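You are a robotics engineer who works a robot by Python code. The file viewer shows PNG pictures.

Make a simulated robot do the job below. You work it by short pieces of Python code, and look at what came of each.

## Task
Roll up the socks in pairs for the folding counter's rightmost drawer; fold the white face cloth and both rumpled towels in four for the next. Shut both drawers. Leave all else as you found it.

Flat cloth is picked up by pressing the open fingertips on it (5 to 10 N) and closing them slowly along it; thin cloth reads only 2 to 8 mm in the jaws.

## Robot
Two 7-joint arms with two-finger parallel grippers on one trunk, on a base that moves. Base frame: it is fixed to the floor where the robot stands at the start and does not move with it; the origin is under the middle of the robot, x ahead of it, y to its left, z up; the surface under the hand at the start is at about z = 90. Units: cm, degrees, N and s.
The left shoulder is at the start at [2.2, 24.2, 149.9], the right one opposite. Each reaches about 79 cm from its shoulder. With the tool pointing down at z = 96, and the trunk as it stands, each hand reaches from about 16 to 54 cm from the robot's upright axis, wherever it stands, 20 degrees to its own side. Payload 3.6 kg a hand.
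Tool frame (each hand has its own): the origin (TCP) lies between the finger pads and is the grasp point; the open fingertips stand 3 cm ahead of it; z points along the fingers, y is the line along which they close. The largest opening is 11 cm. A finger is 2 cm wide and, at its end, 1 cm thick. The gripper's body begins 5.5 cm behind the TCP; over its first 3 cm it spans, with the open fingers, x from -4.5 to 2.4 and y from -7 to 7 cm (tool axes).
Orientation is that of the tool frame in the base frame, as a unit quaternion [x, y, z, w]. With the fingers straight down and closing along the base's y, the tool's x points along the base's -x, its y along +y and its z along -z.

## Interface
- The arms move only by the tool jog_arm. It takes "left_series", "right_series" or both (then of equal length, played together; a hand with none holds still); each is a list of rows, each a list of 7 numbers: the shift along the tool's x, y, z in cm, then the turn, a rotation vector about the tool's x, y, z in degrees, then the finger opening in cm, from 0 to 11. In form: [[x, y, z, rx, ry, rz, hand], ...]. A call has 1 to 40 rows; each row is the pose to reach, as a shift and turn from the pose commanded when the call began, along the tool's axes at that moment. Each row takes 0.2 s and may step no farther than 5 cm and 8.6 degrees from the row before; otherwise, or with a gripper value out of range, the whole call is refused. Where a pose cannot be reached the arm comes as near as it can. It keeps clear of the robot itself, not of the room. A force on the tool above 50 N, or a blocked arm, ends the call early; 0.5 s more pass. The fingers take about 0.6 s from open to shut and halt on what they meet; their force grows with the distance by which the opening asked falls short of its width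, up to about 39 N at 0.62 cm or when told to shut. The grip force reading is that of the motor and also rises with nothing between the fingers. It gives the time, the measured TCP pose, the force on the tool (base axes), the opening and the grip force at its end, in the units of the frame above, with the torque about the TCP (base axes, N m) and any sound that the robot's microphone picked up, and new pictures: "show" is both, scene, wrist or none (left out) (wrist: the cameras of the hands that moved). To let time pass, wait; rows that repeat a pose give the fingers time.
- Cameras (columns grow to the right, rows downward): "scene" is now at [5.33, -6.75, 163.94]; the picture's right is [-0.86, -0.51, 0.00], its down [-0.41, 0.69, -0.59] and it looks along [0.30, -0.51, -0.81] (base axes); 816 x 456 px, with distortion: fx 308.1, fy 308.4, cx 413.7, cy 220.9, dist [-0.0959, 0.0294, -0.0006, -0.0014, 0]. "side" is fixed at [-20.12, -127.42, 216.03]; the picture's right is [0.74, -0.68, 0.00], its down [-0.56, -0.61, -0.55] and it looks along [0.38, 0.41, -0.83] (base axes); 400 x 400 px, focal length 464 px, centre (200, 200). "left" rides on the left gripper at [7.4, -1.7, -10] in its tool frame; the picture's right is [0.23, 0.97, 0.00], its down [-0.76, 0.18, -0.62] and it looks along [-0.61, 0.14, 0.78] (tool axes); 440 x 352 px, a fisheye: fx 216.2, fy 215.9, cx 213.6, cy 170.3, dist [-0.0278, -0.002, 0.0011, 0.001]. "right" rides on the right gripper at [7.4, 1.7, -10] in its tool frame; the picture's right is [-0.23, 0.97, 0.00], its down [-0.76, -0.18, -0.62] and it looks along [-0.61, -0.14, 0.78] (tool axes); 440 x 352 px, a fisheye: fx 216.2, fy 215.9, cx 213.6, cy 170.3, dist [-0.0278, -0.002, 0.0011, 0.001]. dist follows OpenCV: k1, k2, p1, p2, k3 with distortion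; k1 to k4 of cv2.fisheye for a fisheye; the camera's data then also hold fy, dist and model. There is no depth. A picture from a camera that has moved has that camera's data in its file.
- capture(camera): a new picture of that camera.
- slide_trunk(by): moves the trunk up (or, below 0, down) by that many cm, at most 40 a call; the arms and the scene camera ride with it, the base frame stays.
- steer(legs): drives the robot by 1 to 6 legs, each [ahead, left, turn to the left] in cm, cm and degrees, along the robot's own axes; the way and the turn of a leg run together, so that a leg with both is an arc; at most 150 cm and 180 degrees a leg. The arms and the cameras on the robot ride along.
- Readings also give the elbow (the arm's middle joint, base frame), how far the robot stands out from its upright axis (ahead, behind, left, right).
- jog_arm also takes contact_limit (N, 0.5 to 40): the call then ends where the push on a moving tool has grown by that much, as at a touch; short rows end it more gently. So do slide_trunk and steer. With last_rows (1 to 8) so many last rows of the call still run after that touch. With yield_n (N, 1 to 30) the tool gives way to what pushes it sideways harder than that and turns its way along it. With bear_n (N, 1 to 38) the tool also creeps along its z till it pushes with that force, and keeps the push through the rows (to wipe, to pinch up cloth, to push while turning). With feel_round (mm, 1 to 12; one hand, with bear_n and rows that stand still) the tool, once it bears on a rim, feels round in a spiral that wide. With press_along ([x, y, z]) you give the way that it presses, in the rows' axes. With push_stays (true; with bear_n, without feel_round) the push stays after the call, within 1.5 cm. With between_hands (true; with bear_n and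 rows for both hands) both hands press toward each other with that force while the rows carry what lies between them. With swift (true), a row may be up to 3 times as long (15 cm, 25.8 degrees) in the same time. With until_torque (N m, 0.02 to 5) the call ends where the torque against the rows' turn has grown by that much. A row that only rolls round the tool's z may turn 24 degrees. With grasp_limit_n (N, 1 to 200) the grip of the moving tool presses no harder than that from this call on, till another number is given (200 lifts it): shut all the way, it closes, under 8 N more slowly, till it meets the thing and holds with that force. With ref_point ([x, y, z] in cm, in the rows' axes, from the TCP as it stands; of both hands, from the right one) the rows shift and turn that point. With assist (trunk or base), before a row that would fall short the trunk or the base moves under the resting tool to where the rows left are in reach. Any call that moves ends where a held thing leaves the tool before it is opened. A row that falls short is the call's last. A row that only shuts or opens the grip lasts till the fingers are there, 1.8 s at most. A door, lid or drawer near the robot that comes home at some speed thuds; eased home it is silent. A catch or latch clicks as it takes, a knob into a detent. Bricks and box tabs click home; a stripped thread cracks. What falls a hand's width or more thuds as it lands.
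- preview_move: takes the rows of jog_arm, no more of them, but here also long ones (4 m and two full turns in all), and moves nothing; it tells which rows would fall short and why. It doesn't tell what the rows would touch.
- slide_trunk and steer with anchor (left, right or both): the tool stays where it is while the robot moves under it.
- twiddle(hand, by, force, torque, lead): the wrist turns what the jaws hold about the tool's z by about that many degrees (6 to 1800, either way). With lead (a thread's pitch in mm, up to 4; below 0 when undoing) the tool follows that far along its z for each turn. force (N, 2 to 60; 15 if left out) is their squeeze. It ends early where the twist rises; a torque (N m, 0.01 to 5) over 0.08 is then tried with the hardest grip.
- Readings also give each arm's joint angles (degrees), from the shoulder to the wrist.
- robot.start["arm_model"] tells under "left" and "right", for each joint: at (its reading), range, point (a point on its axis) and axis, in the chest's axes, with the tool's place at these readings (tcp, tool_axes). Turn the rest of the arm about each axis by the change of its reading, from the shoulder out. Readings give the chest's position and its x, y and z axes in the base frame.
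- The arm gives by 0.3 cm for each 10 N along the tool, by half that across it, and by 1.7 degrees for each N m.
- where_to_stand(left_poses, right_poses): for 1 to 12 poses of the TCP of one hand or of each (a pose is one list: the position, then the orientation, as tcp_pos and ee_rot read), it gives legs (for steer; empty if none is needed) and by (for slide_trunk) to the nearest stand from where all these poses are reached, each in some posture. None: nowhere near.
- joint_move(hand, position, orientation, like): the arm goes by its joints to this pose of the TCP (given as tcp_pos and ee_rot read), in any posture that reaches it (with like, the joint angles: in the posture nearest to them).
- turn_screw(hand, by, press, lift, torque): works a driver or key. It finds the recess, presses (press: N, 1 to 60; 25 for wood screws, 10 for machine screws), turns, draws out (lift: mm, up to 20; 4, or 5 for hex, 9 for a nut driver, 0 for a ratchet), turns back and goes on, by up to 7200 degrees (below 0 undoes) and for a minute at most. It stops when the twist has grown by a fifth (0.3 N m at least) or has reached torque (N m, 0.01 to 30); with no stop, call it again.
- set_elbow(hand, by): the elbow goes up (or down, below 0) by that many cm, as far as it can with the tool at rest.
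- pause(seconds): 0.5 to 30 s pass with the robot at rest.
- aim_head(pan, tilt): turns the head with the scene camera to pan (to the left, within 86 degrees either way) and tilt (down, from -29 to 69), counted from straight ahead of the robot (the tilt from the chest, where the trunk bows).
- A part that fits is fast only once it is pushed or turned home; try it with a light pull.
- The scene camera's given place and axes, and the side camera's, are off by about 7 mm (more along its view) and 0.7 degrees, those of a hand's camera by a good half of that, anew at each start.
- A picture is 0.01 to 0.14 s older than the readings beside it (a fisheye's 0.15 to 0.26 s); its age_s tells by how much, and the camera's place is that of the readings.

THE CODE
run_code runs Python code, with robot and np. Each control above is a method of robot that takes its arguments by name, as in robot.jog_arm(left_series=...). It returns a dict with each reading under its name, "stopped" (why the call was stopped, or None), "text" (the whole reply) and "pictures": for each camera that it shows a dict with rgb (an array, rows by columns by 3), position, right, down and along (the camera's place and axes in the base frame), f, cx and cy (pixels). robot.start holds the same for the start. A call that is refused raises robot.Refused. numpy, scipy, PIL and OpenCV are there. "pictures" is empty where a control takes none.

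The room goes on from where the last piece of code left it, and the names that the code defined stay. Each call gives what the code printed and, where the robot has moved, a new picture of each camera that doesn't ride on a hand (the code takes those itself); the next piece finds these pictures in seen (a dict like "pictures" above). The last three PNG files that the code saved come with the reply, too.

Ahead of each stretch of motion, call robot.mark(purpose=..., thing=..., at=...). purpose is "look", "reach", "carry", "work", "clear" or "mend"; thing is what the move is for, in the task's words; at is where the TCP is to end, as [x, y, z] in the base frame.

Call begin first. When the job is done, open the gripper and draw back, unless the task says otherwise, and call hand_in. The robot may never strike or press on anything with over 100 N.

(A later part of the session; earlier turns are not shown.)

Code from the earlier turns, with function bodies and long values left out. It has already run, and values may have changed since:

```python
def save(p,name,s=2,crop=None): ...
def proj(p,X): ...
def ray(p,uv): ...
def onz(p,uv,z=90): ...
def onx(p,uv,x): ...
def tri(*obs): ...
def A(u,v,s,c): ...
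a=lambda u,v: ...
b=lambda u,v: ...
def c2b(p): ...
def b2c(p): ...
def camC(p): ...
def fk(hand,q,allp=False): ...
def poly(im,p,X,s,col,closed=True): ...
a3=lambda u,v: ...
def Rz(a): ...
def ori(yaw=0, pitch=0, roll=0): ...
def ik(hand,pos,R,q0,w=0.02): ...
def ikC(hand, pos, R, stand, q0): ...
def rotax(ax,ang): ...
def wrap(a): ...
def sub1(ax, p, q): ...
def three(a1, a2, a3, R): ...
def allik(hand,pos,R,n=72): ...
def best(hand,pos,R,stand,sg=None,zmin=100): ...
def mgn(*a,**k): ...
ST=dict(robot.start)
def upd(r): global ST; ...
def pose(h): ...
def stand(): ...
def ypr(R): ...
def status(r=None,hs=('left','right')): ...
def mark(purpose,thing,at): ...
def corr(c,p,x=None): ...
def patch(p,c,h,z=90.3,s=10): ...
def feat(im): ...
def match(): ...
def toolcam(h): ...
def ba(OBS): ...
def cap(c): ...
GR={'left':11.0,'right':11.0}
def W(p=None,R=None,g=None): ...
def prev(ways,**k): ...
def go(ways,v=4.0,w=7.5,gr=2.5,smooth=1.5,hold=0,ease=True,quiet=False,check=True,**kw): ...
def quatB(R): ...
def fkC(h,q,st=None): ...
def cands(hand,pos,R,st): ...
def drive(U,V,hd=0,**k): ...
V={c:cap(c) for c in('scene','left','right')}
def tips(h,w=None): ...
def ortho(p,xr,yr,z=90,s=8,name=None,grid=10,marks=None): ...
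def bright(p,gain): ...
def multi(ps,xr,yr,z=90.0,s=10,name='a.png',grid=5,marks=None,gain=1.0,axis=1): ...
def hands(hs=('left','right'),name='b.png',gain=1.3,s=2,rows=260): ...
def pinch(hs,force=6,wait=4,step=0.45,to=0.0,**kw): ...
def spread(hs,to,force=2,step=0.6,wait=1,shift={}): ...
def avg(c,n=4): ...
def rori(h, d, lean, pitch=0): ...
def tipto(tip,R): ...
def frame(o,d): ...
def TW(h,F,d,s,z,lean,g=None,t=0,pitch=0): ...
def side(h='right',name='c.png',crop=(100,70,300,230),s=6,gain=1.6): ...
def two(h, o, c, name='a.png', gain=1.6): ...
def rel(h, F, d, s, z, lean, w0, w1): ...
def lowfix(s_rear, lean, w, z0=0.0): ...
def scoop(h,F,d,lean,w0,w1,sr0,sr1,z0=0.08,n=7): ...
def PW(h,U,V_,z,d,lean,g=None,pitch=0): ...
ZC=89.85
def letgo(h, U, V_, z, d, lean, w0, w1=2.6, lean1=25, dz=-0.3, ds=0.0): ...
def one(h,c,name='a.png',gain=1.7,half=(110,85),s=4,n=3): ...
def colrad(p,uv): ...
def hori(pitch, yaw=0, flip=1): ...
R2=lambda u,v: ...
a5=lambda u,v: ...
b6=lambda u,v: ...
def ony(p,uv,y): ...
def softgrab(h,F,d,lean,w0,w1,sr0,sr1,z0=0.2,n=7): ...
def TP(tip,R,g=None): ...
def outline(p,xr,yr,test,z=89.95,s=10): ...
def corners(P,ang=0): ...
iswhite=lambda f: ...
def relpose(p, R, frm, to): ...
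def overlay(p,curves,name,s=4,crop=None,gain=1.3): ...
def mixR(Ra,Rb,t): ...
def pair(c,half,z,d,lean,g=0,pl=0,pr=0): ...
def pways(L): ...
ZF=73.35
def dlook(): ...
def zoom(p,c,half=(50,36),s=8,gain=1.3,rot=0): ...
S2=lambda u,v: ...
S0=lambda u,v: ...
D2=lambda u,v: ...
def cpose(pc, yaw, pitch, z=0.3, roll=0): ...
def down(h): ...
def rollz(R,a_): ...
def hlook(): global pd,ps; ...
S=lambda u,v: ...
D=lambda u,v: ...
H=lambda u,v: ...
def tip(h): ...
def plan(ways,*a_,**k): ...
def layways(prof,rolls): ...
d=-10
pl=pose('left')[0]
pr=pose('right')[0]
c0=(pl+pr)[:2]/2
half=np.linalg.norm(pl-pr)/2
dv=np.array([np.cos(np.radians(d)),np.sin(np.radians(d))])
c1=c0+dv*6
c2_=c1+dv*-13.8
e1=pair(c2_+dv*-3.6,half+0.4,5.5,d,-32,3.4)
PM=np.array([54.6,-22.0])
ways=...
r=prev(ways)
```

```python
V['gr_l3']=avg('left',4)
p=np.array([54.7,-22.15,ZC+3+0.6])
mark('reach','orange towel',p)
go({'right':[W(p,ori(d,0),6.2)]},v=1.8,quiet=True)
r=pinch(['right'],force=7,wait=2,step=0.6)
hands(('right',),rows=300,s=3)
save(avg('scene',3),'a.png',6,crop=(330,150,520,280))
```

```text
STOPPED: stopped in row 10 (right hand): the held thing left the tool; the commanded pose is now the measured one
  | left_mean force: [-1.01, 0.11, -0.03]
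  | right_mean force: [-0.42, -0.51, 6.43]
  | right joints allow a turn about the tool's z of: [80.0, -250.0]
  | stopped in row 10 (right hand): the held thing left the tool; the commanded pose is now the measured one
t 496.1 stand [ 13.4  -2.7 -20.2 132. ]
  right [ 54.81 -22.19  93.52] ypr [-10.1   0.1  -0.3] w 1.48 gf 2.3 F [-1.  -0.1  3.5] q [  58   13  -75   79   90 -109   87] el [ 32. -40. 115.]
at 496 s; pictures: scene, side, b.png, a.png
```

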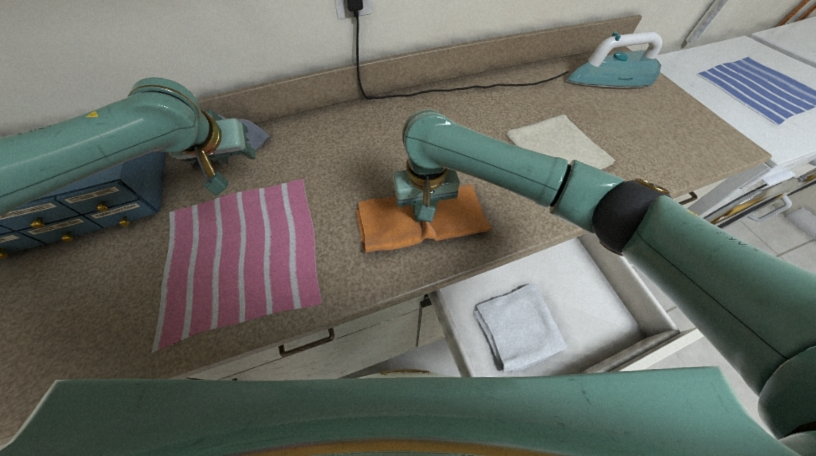

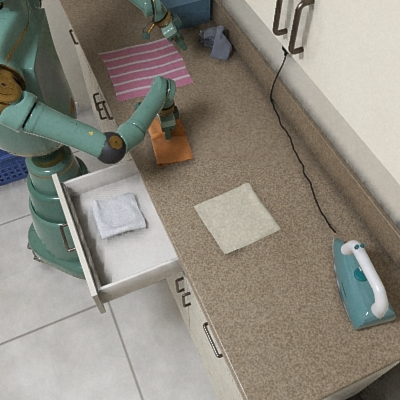

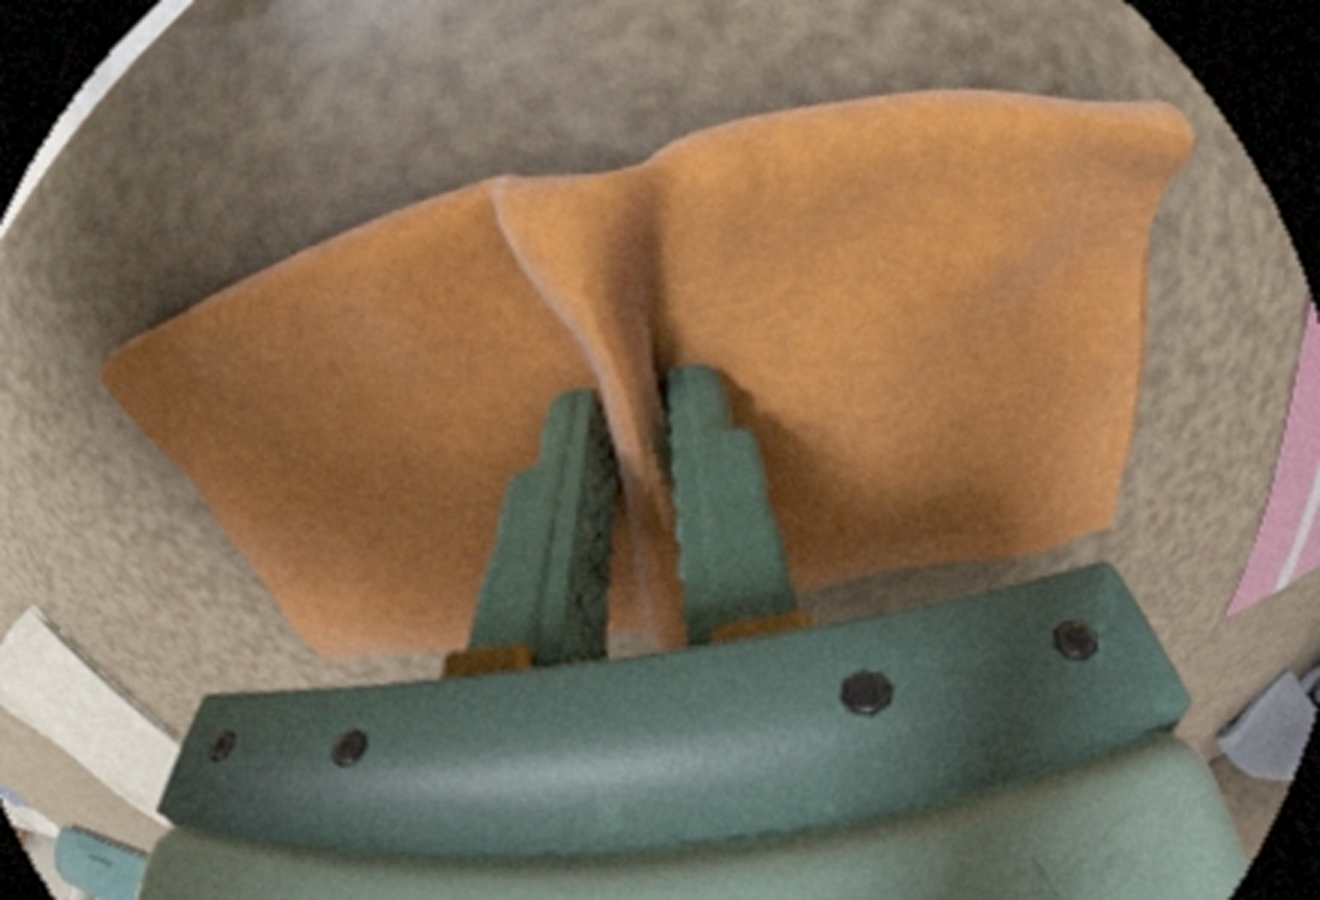

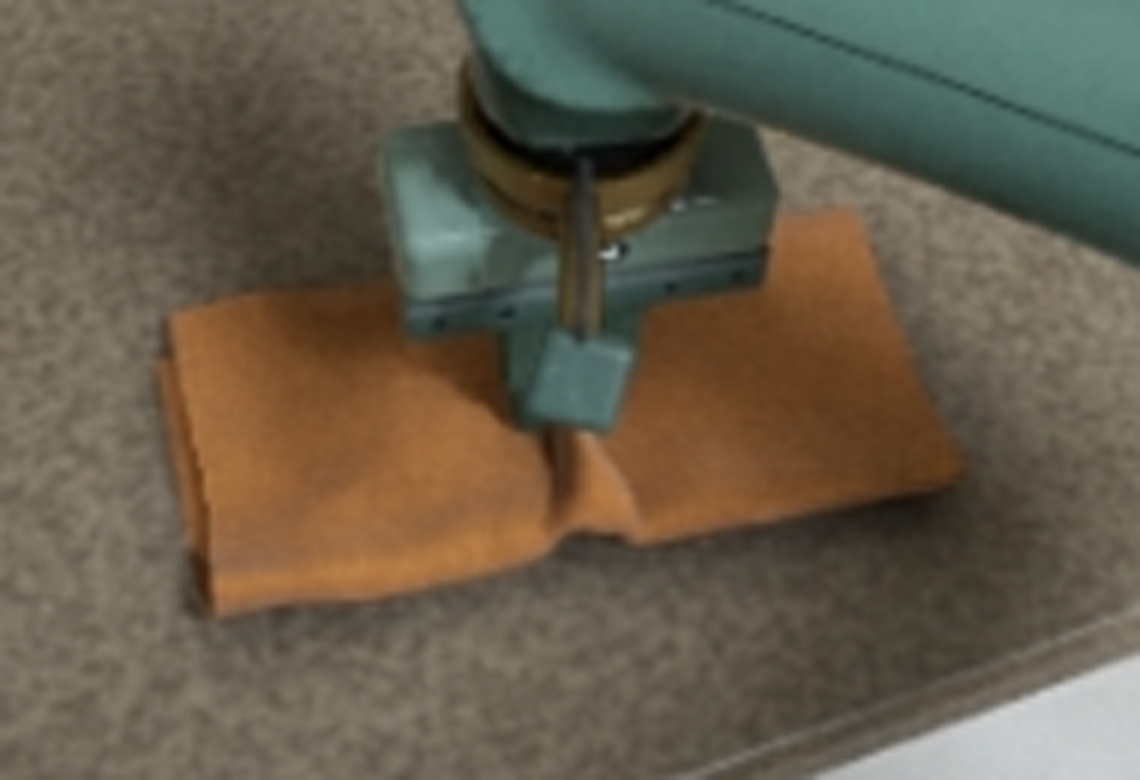

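```python
GR['right']=1.4
r=pinch(['right'],force=6,wait=0,step=0.7)
if not r.get('stopped') and ST['right_grip_width']>0.5:
    p0,R0_=pose('right')
    mark('work','orange towel',p0+[-1.5,-1.5,16])
    go({'right':[W(p0+[0,0,11],R0_),W(p0+[-1.5,-1.5,16],R0_)]},v=1.8)
hands(('right',),rows=300,s=3)
ps=avg('scene',3);pd=avg('side',3)
save(np.concatenate([bright(ps,1.2)['rgb'][100:260,340:540],bright(pd,1.1)['rgb'][50:210,80:280]],1),'a.png',4)
```

```text
| left_mean force: [-1.01, 0.12, -0.03]
  | right_mean force: [-0.92, -0.44, 5.59]
  | right joints allow a turn about the tool's z of: [80.0, -250.0]
t 497.2 stand [ 13.4  -2.7 -20.2 132. ]
  right [ 54.83 -22.15  93.49] ypr [-10.1   0.3  -0.4] w 0.76 gf 35.9 F [-0.4 -1.   5.7] q [  58   13  -75   79   90 -108   87] el [ 32. -40. 115.]
  | right joints allow a turn about the tool's z of: [110.0, -300.0]
t 499.9 stand [ 13.4  -2.7 -20.2 132. ]
  right [ 53.41 -23.73 109.2 ] ypr [-10.2   0.2  -0.2] w 0.73 gf 34.6 F [-0.4 -0.3 -0.9] q [  76   20  -75   96  118 -125  106] el [ 34. -44. 124.]
at 502 s; pictures: scene, side, b.png, a.png
```

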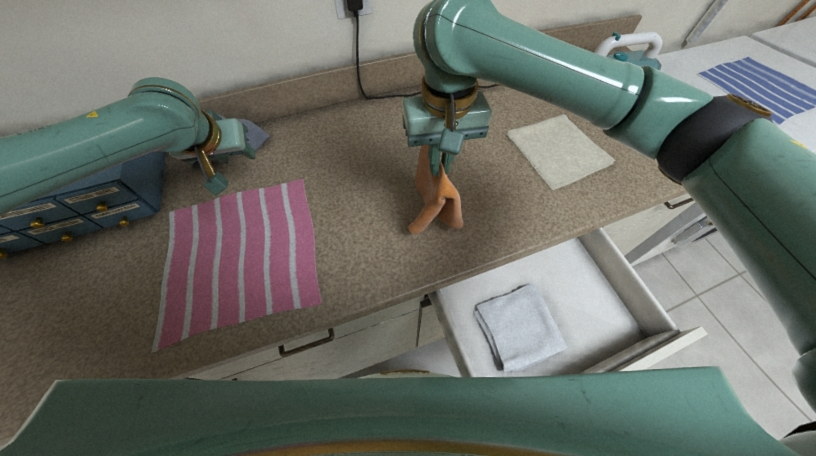

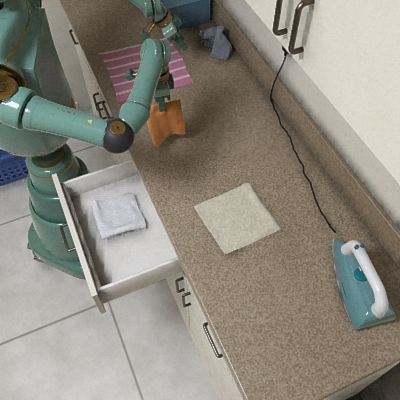

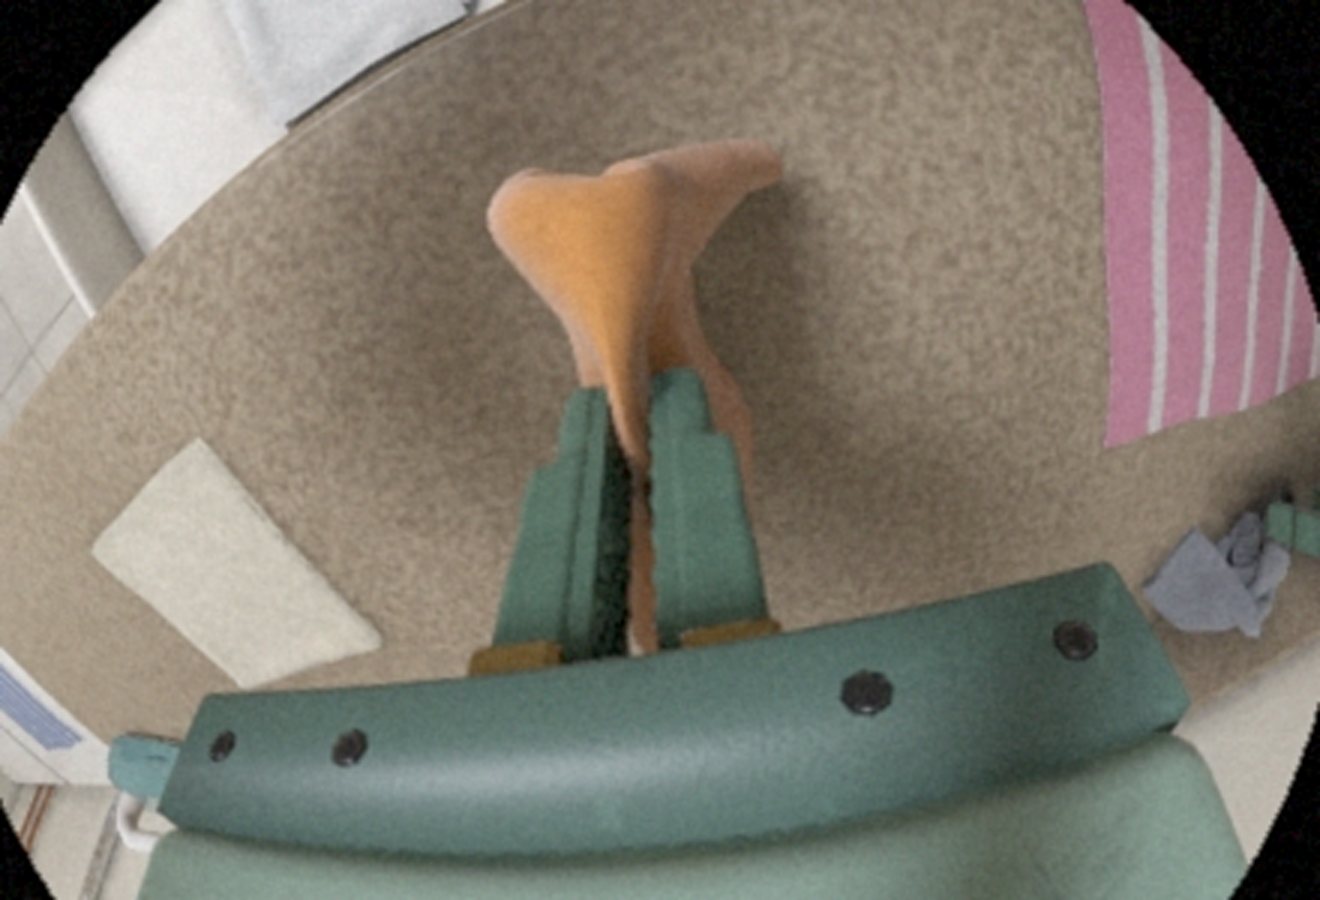

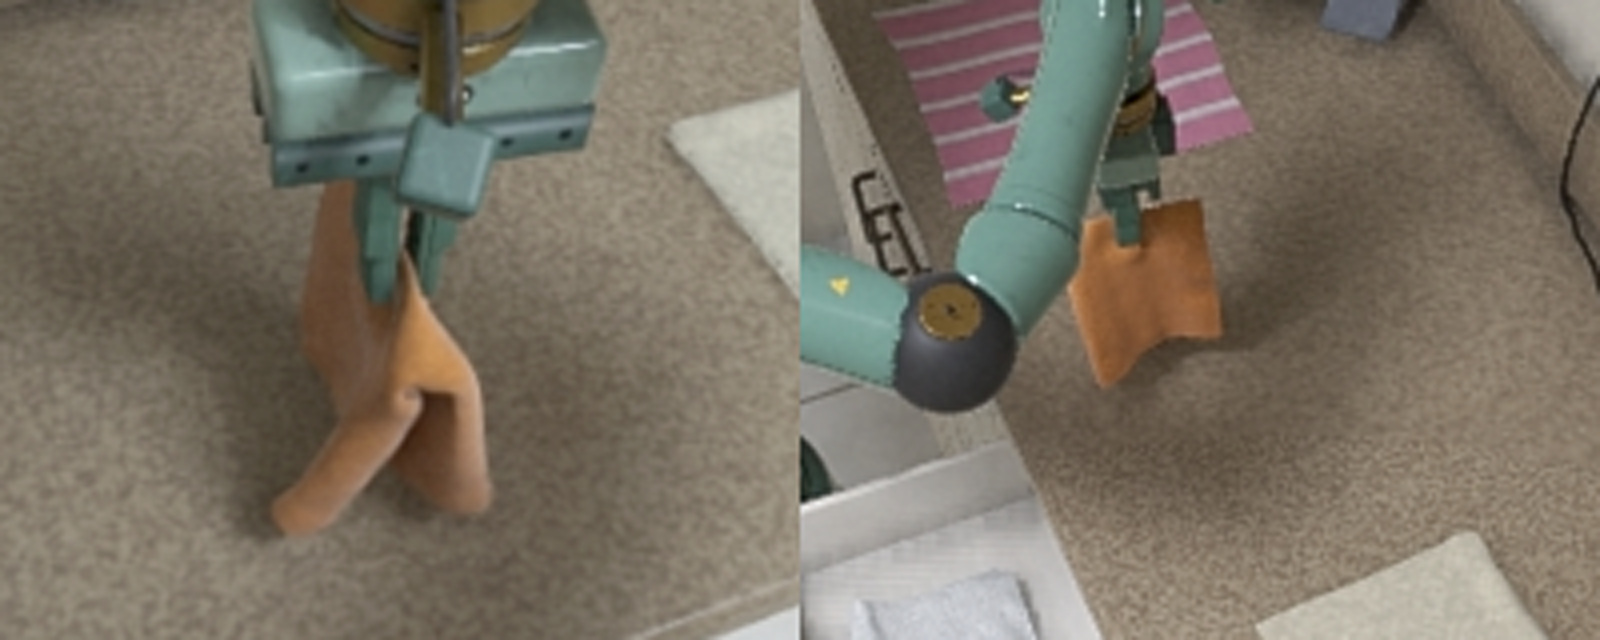

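```python
ways={'right':[TP((42,-43,106.3),ori(-6,0,0)),TP((30.5,-62,105.3),ori(-1,0,-4)),TP((28.3,-72.5,98.5),ori(-1,0,-6)),TP((28.3,-72.5,89),ori(-1,0,-10))]}
w2={'right':[TP((28.3,-63,87.3),ori(-1,0,-24)),TP((28.3,-56.5,85),ori(-1,0,-33)),TP((28.3,-53,81.8),ori(-1,0,-36))]}
r=prev({'right':ways['right']+w2['right']},v=3.5)
if 'every row' in r['text']:
    mark('carry','orange towel',tipto((28.3,-49.5,ZF+1.4),ori(-1,0,-36)))
    go(ways,v=3.3)
    dlook()
```

```text
27 rows: every row is in reach
  | right joints allow a turn about the tool's z of: [160.0, -170.0]
t 506.4 stand [ 13.4  -2.7 -20.2 132. ]
  right [ 28.34 -72.06  92.03] ypr [-0.8 -0.2 -9.9] w 0.73 gf 34.7 F [-0.3  0.  -0.9] q [ 37  75 -59  76  92 -72   4] el [  6. -57. 124.]
at 507 s; pictures: scene, side, b.png, a.png
```

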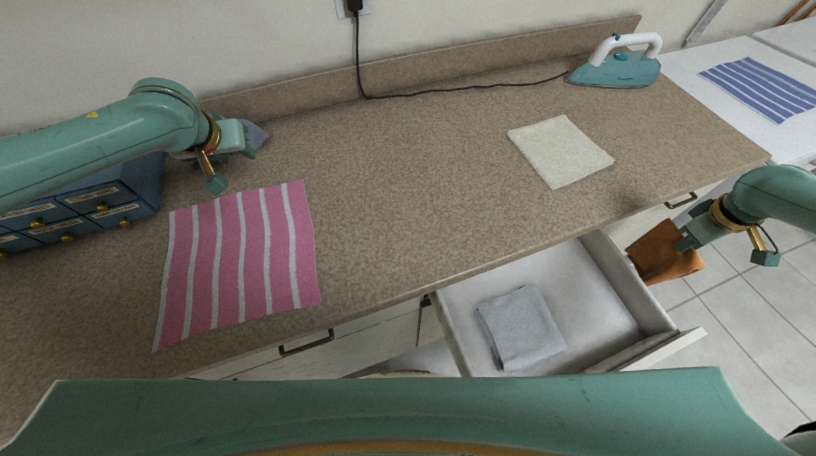

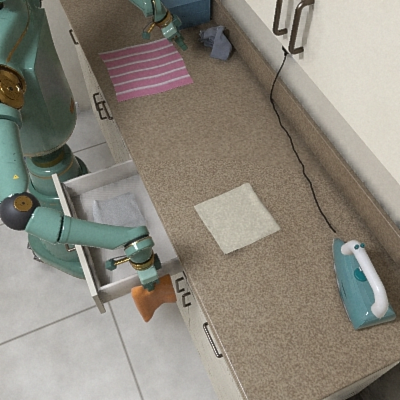

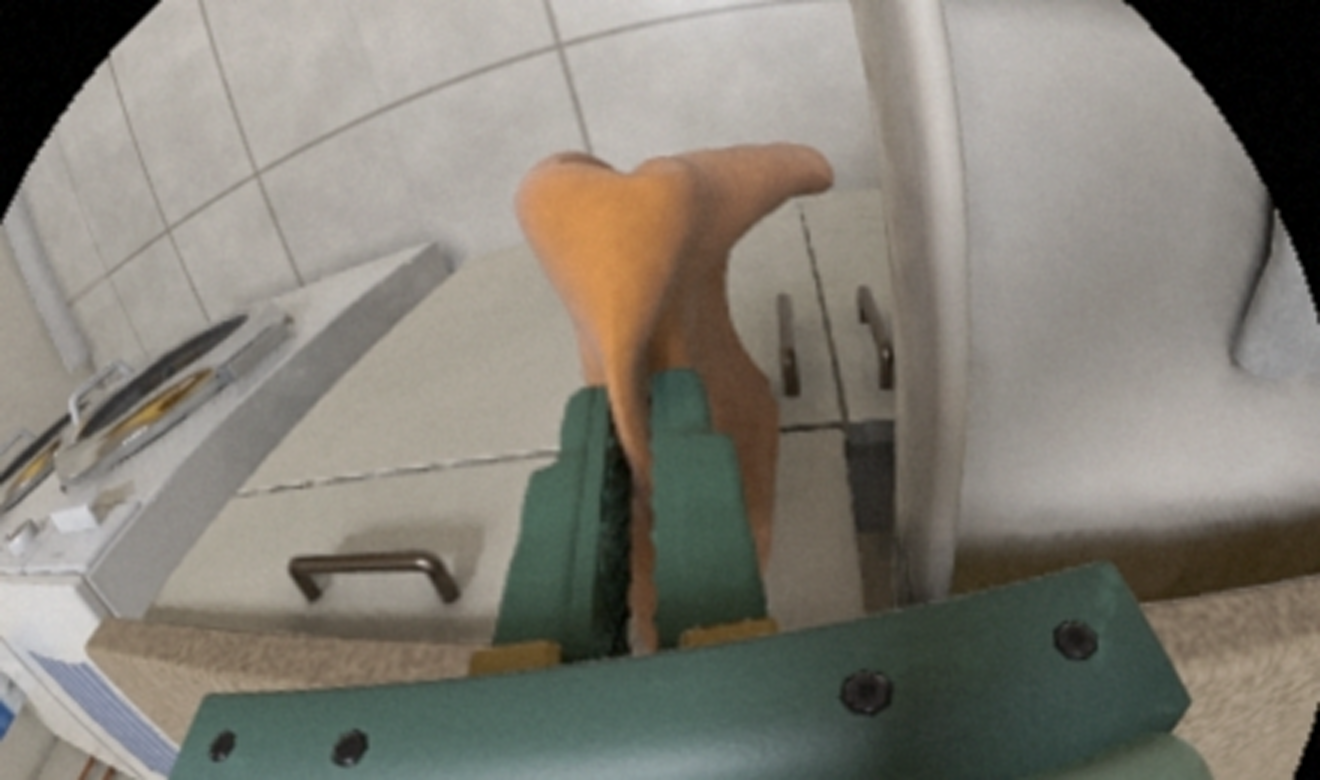

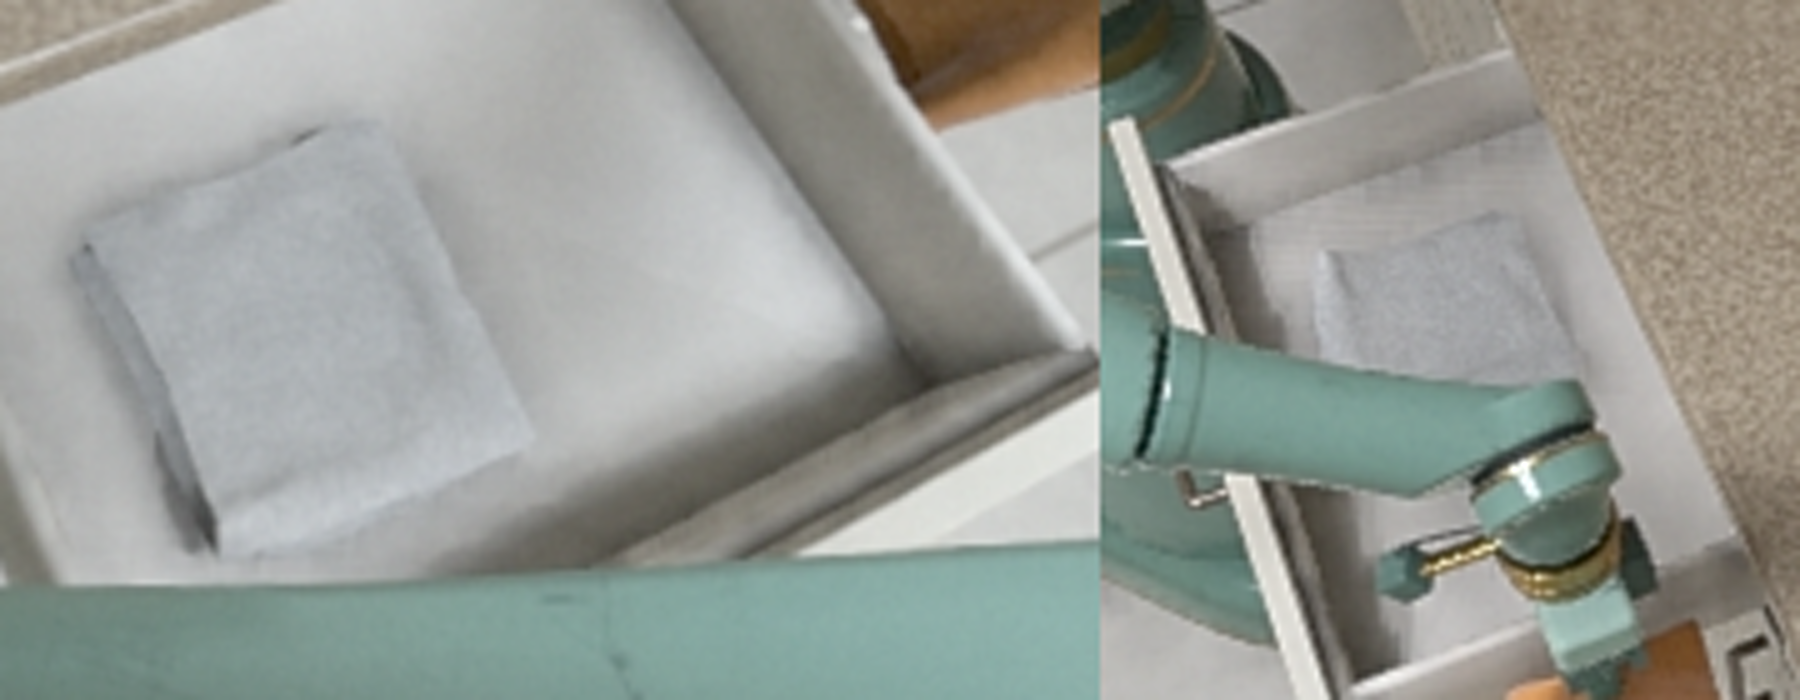

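```python
w2={'right':[TP((28.3,-63,87.0),ori(-1,0,-24)),TP((28.3,-56.5,84.8),ori(-1,0,-33)),TP((28.3,-53,81.8),ori(-1,0,-36))]}
go(w2,v=1.8,w=5)
def dlook():
    V['right']=avg('right',3);save(bright(V['right'],1.1),'b.png',3,crop=(0,0,440,260))
    ps=avg('scene',3);pd=avg('side',3)
    save(np.concatenate([bright(ps,1.4)['rgb'][225:385,460:690],bright(pd,1.2)['rgb'][160:320,60:200]],1),'a.png',5)
dlook()
```

```text
| right joints allow a turn about the tool's z of: [170.0, -270.0]
t 510.2 stand [ 13.4  -2.7 -20.2 132. ]
  right [ 28.34 -51.26  84.17] ypr [ -0.9   0.1 -36. ] w 0.7 gf 33.9 F [-0.7  0.2 -0.8] q [  25   58  -72  108   46 -104   78] el [  7. -53. 115.]
at 510 s; pictures: scene, side, b.png, a.png
```

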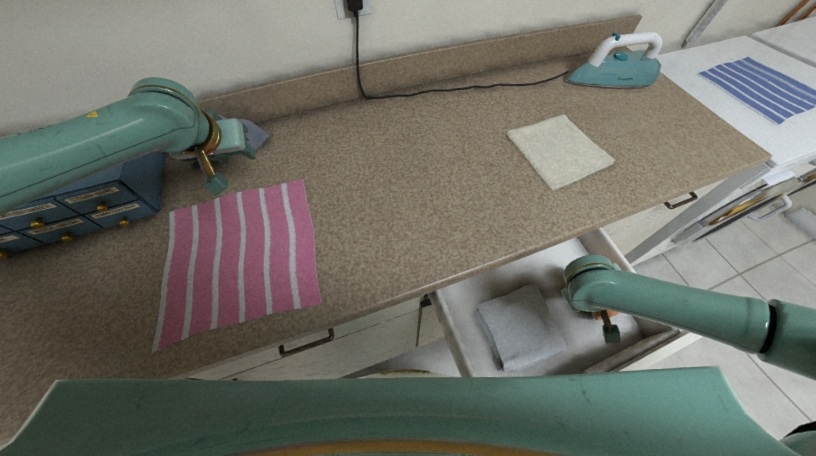

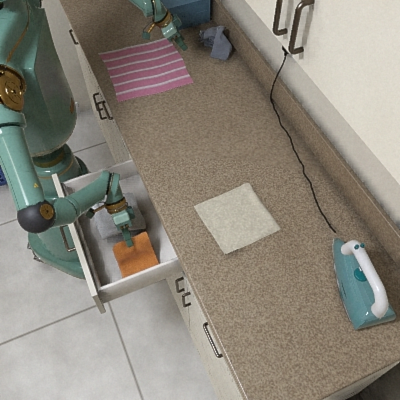

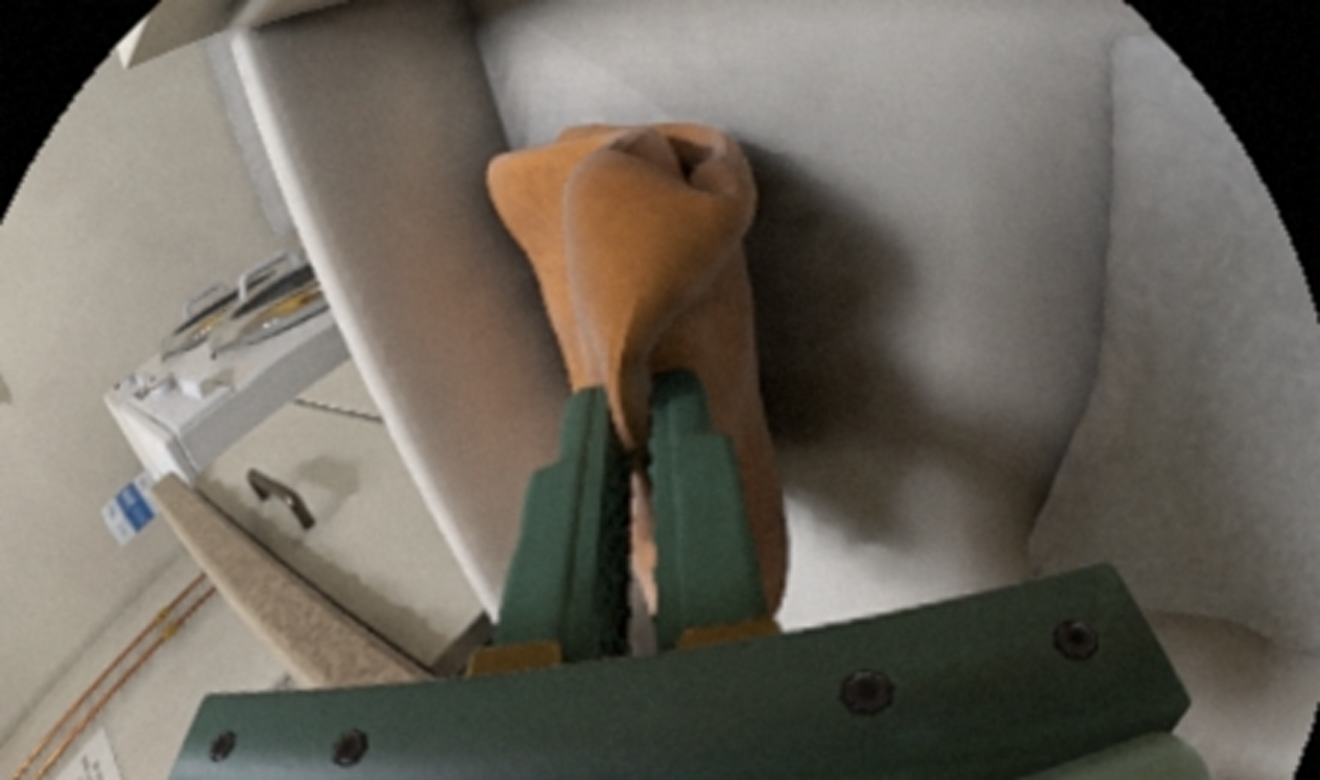

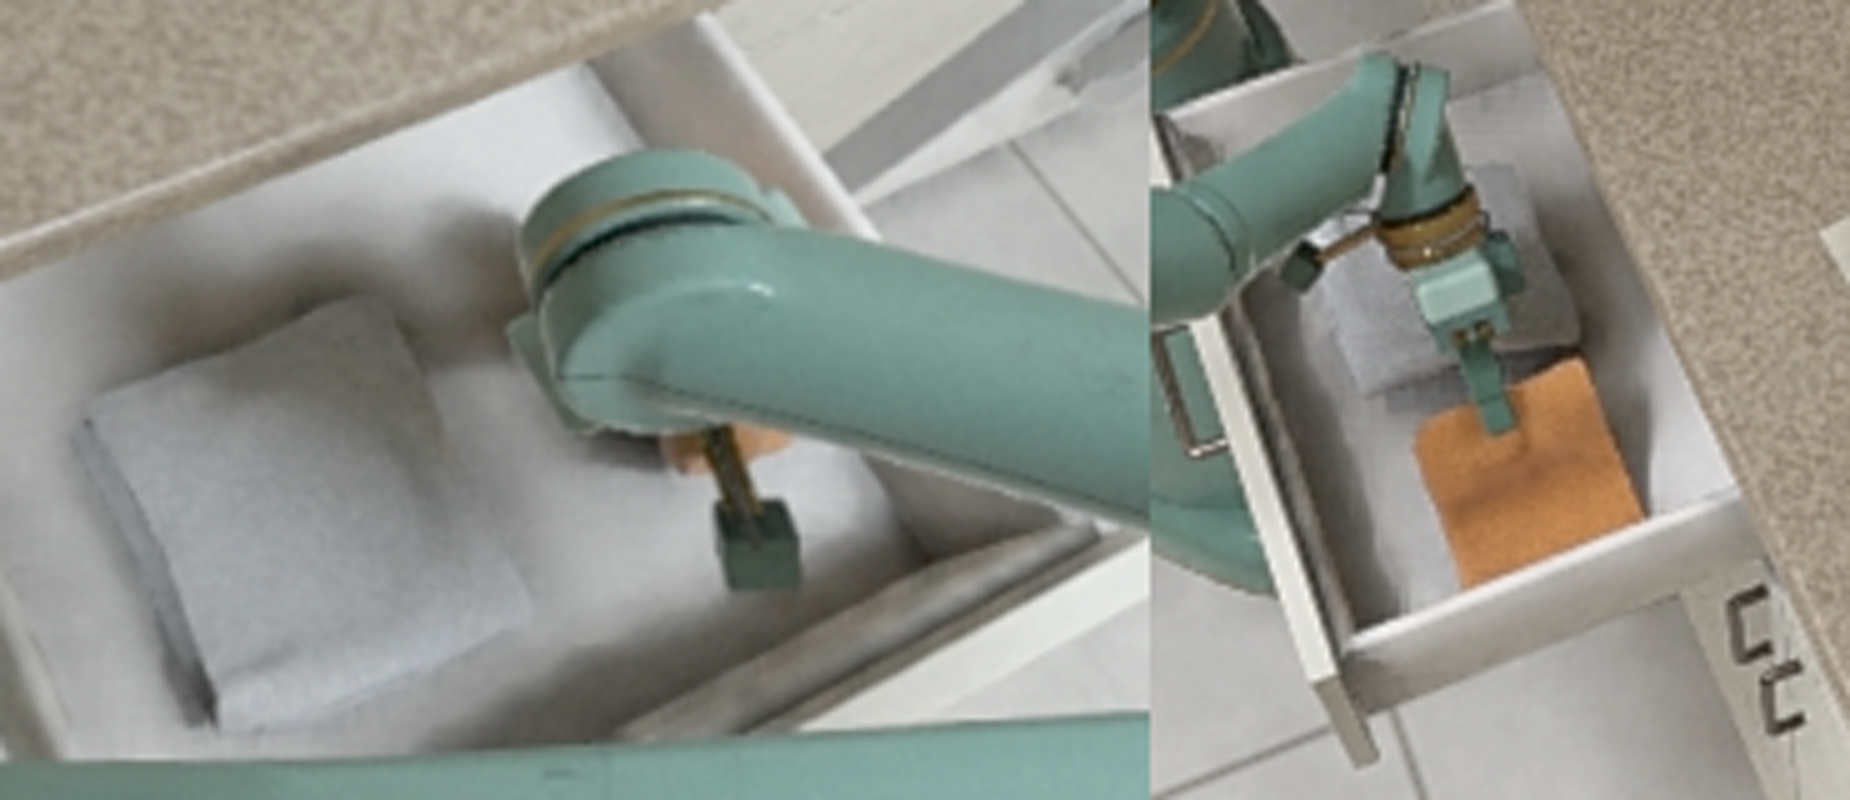

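```python
Rm=ori(-1,0,-36)
go({'right':[TP((28.3,-50.3,78),Rm),TP((28.3,-48.4,ZF+1.4),Rm)]},v=1.4)
dlook()
```

```text
| right joints allow a turn about the tool's z of: [160.0, -280.0]
t 512.2 stand [ 13.4  -2.7 -20.2 132. ]
  right [ 28.38 -46.66  77.37] ypr [ -1.3  -0.  -36.2] w 0.73 gf 34.2 F [-1.5 -0.6  5.7] q [  21   46  -75   96   39 -102   81] el [  9. -49. 110.]
at 512 s; pictures: scene, side, b.png, a.png
```

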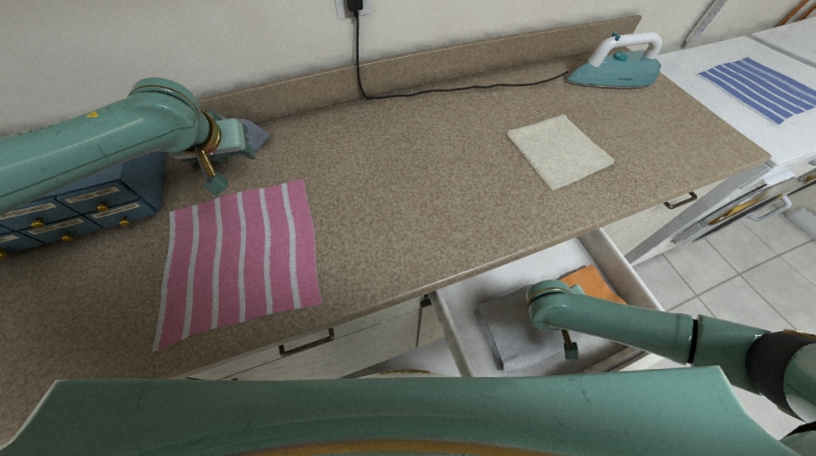

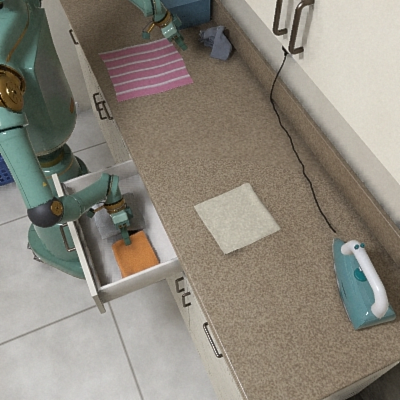

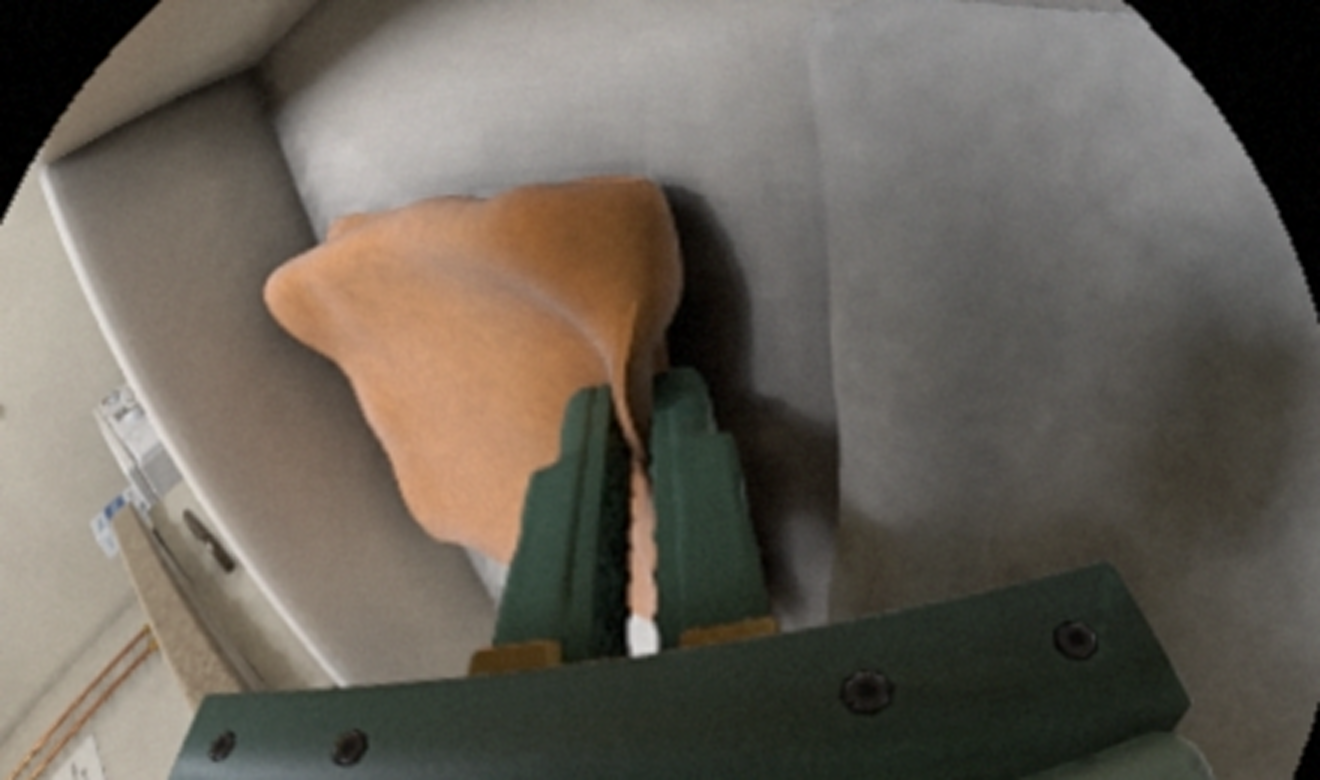

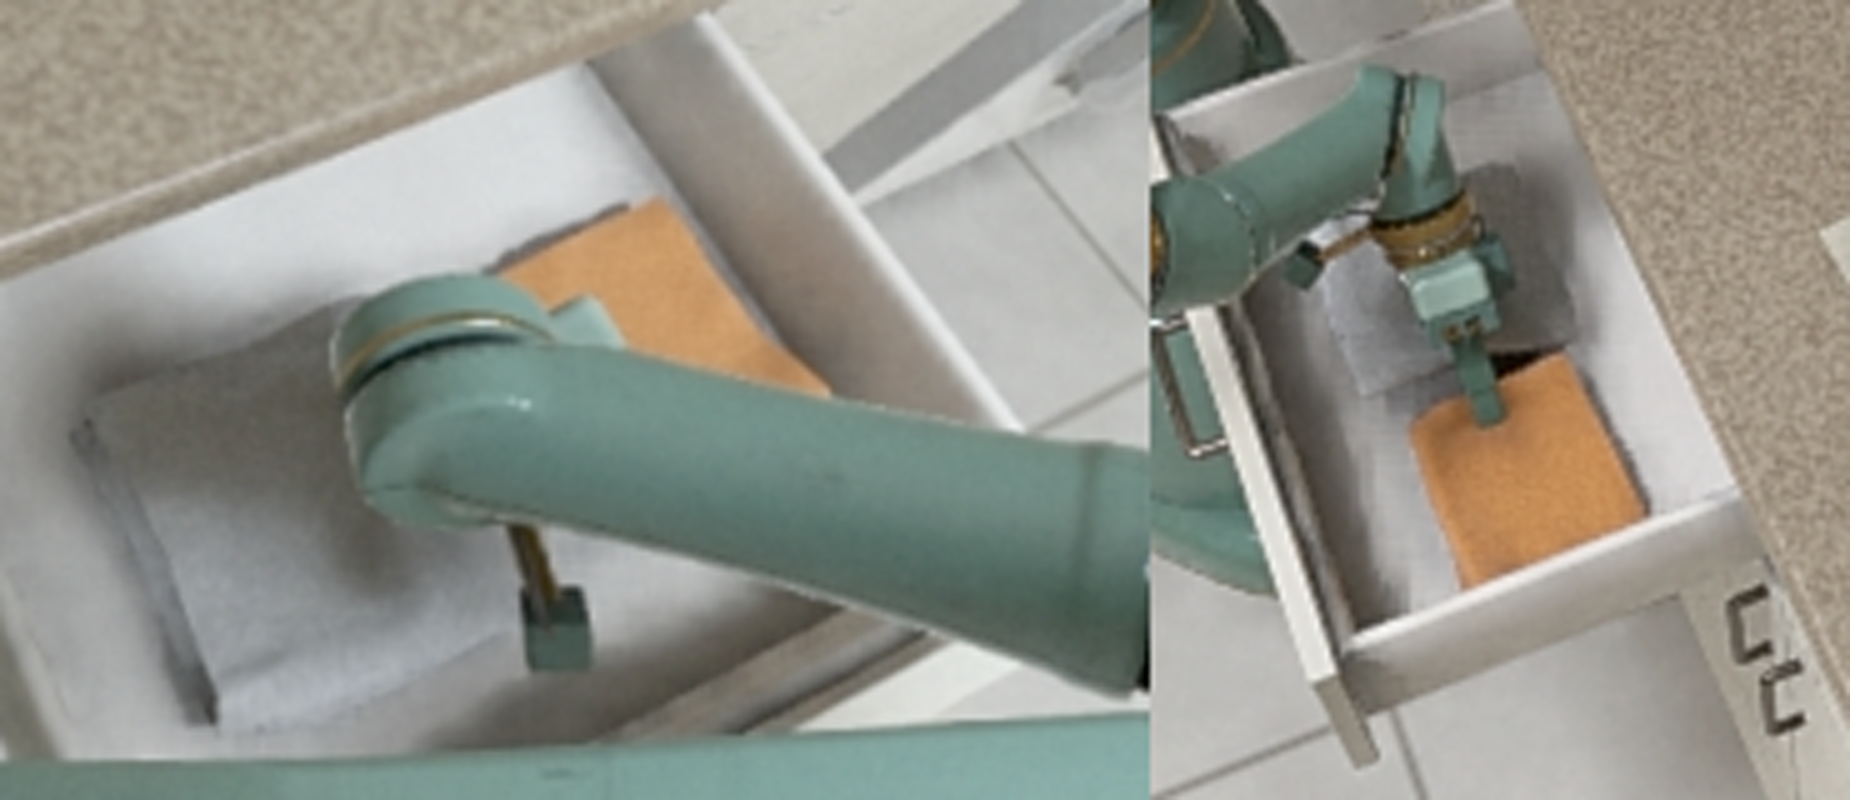

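```python
ways={'right':[TP((28.3,-47.3+dv_,ZF+z),Rm,g) for dv_,z,g in[(-0.9,1.85,0),(0,1.85,0),(0,2.0,1.3),(0.3,2.5,2.4),(0.9,3.1,3.4),(2.0,4.0,3.4)]]}
go(ways,v=0.8,gr=1.2,smooth=0,ease=False,quiet=True)
mark('clear','orange towel',(31,-47,100))
ways={'right':[TP((28.3,-43.8,ZF+8),ori(-1,0,-30),3.8),TP((31,-48,96),ori(3,0,-5),4.2)]}
go(ways)
dlook()
multi([V['right'],avg('scene',3),avg('side',4)],(15,42),(-66,-22),z=74.6,s=13,name='c.png',gain=1.2)
```

```text
| right joints allow a turn about the tool's z of: [110.0, -220.0]
t 516.0 stand [ 13.4  -2.7 -20.2 132. ]
  right [ 31.03 -47.75  98.93] ypr [ 3.   0.1 -5. ] w 4.12 gf 0.1 F [-0.2 -0.5 -0.6] q [ 33  76 -53 126  92 -98  56] el [  5. -57. 124.]
at 516 s; pictures: scene, side, b.png, a.png, c.png
```

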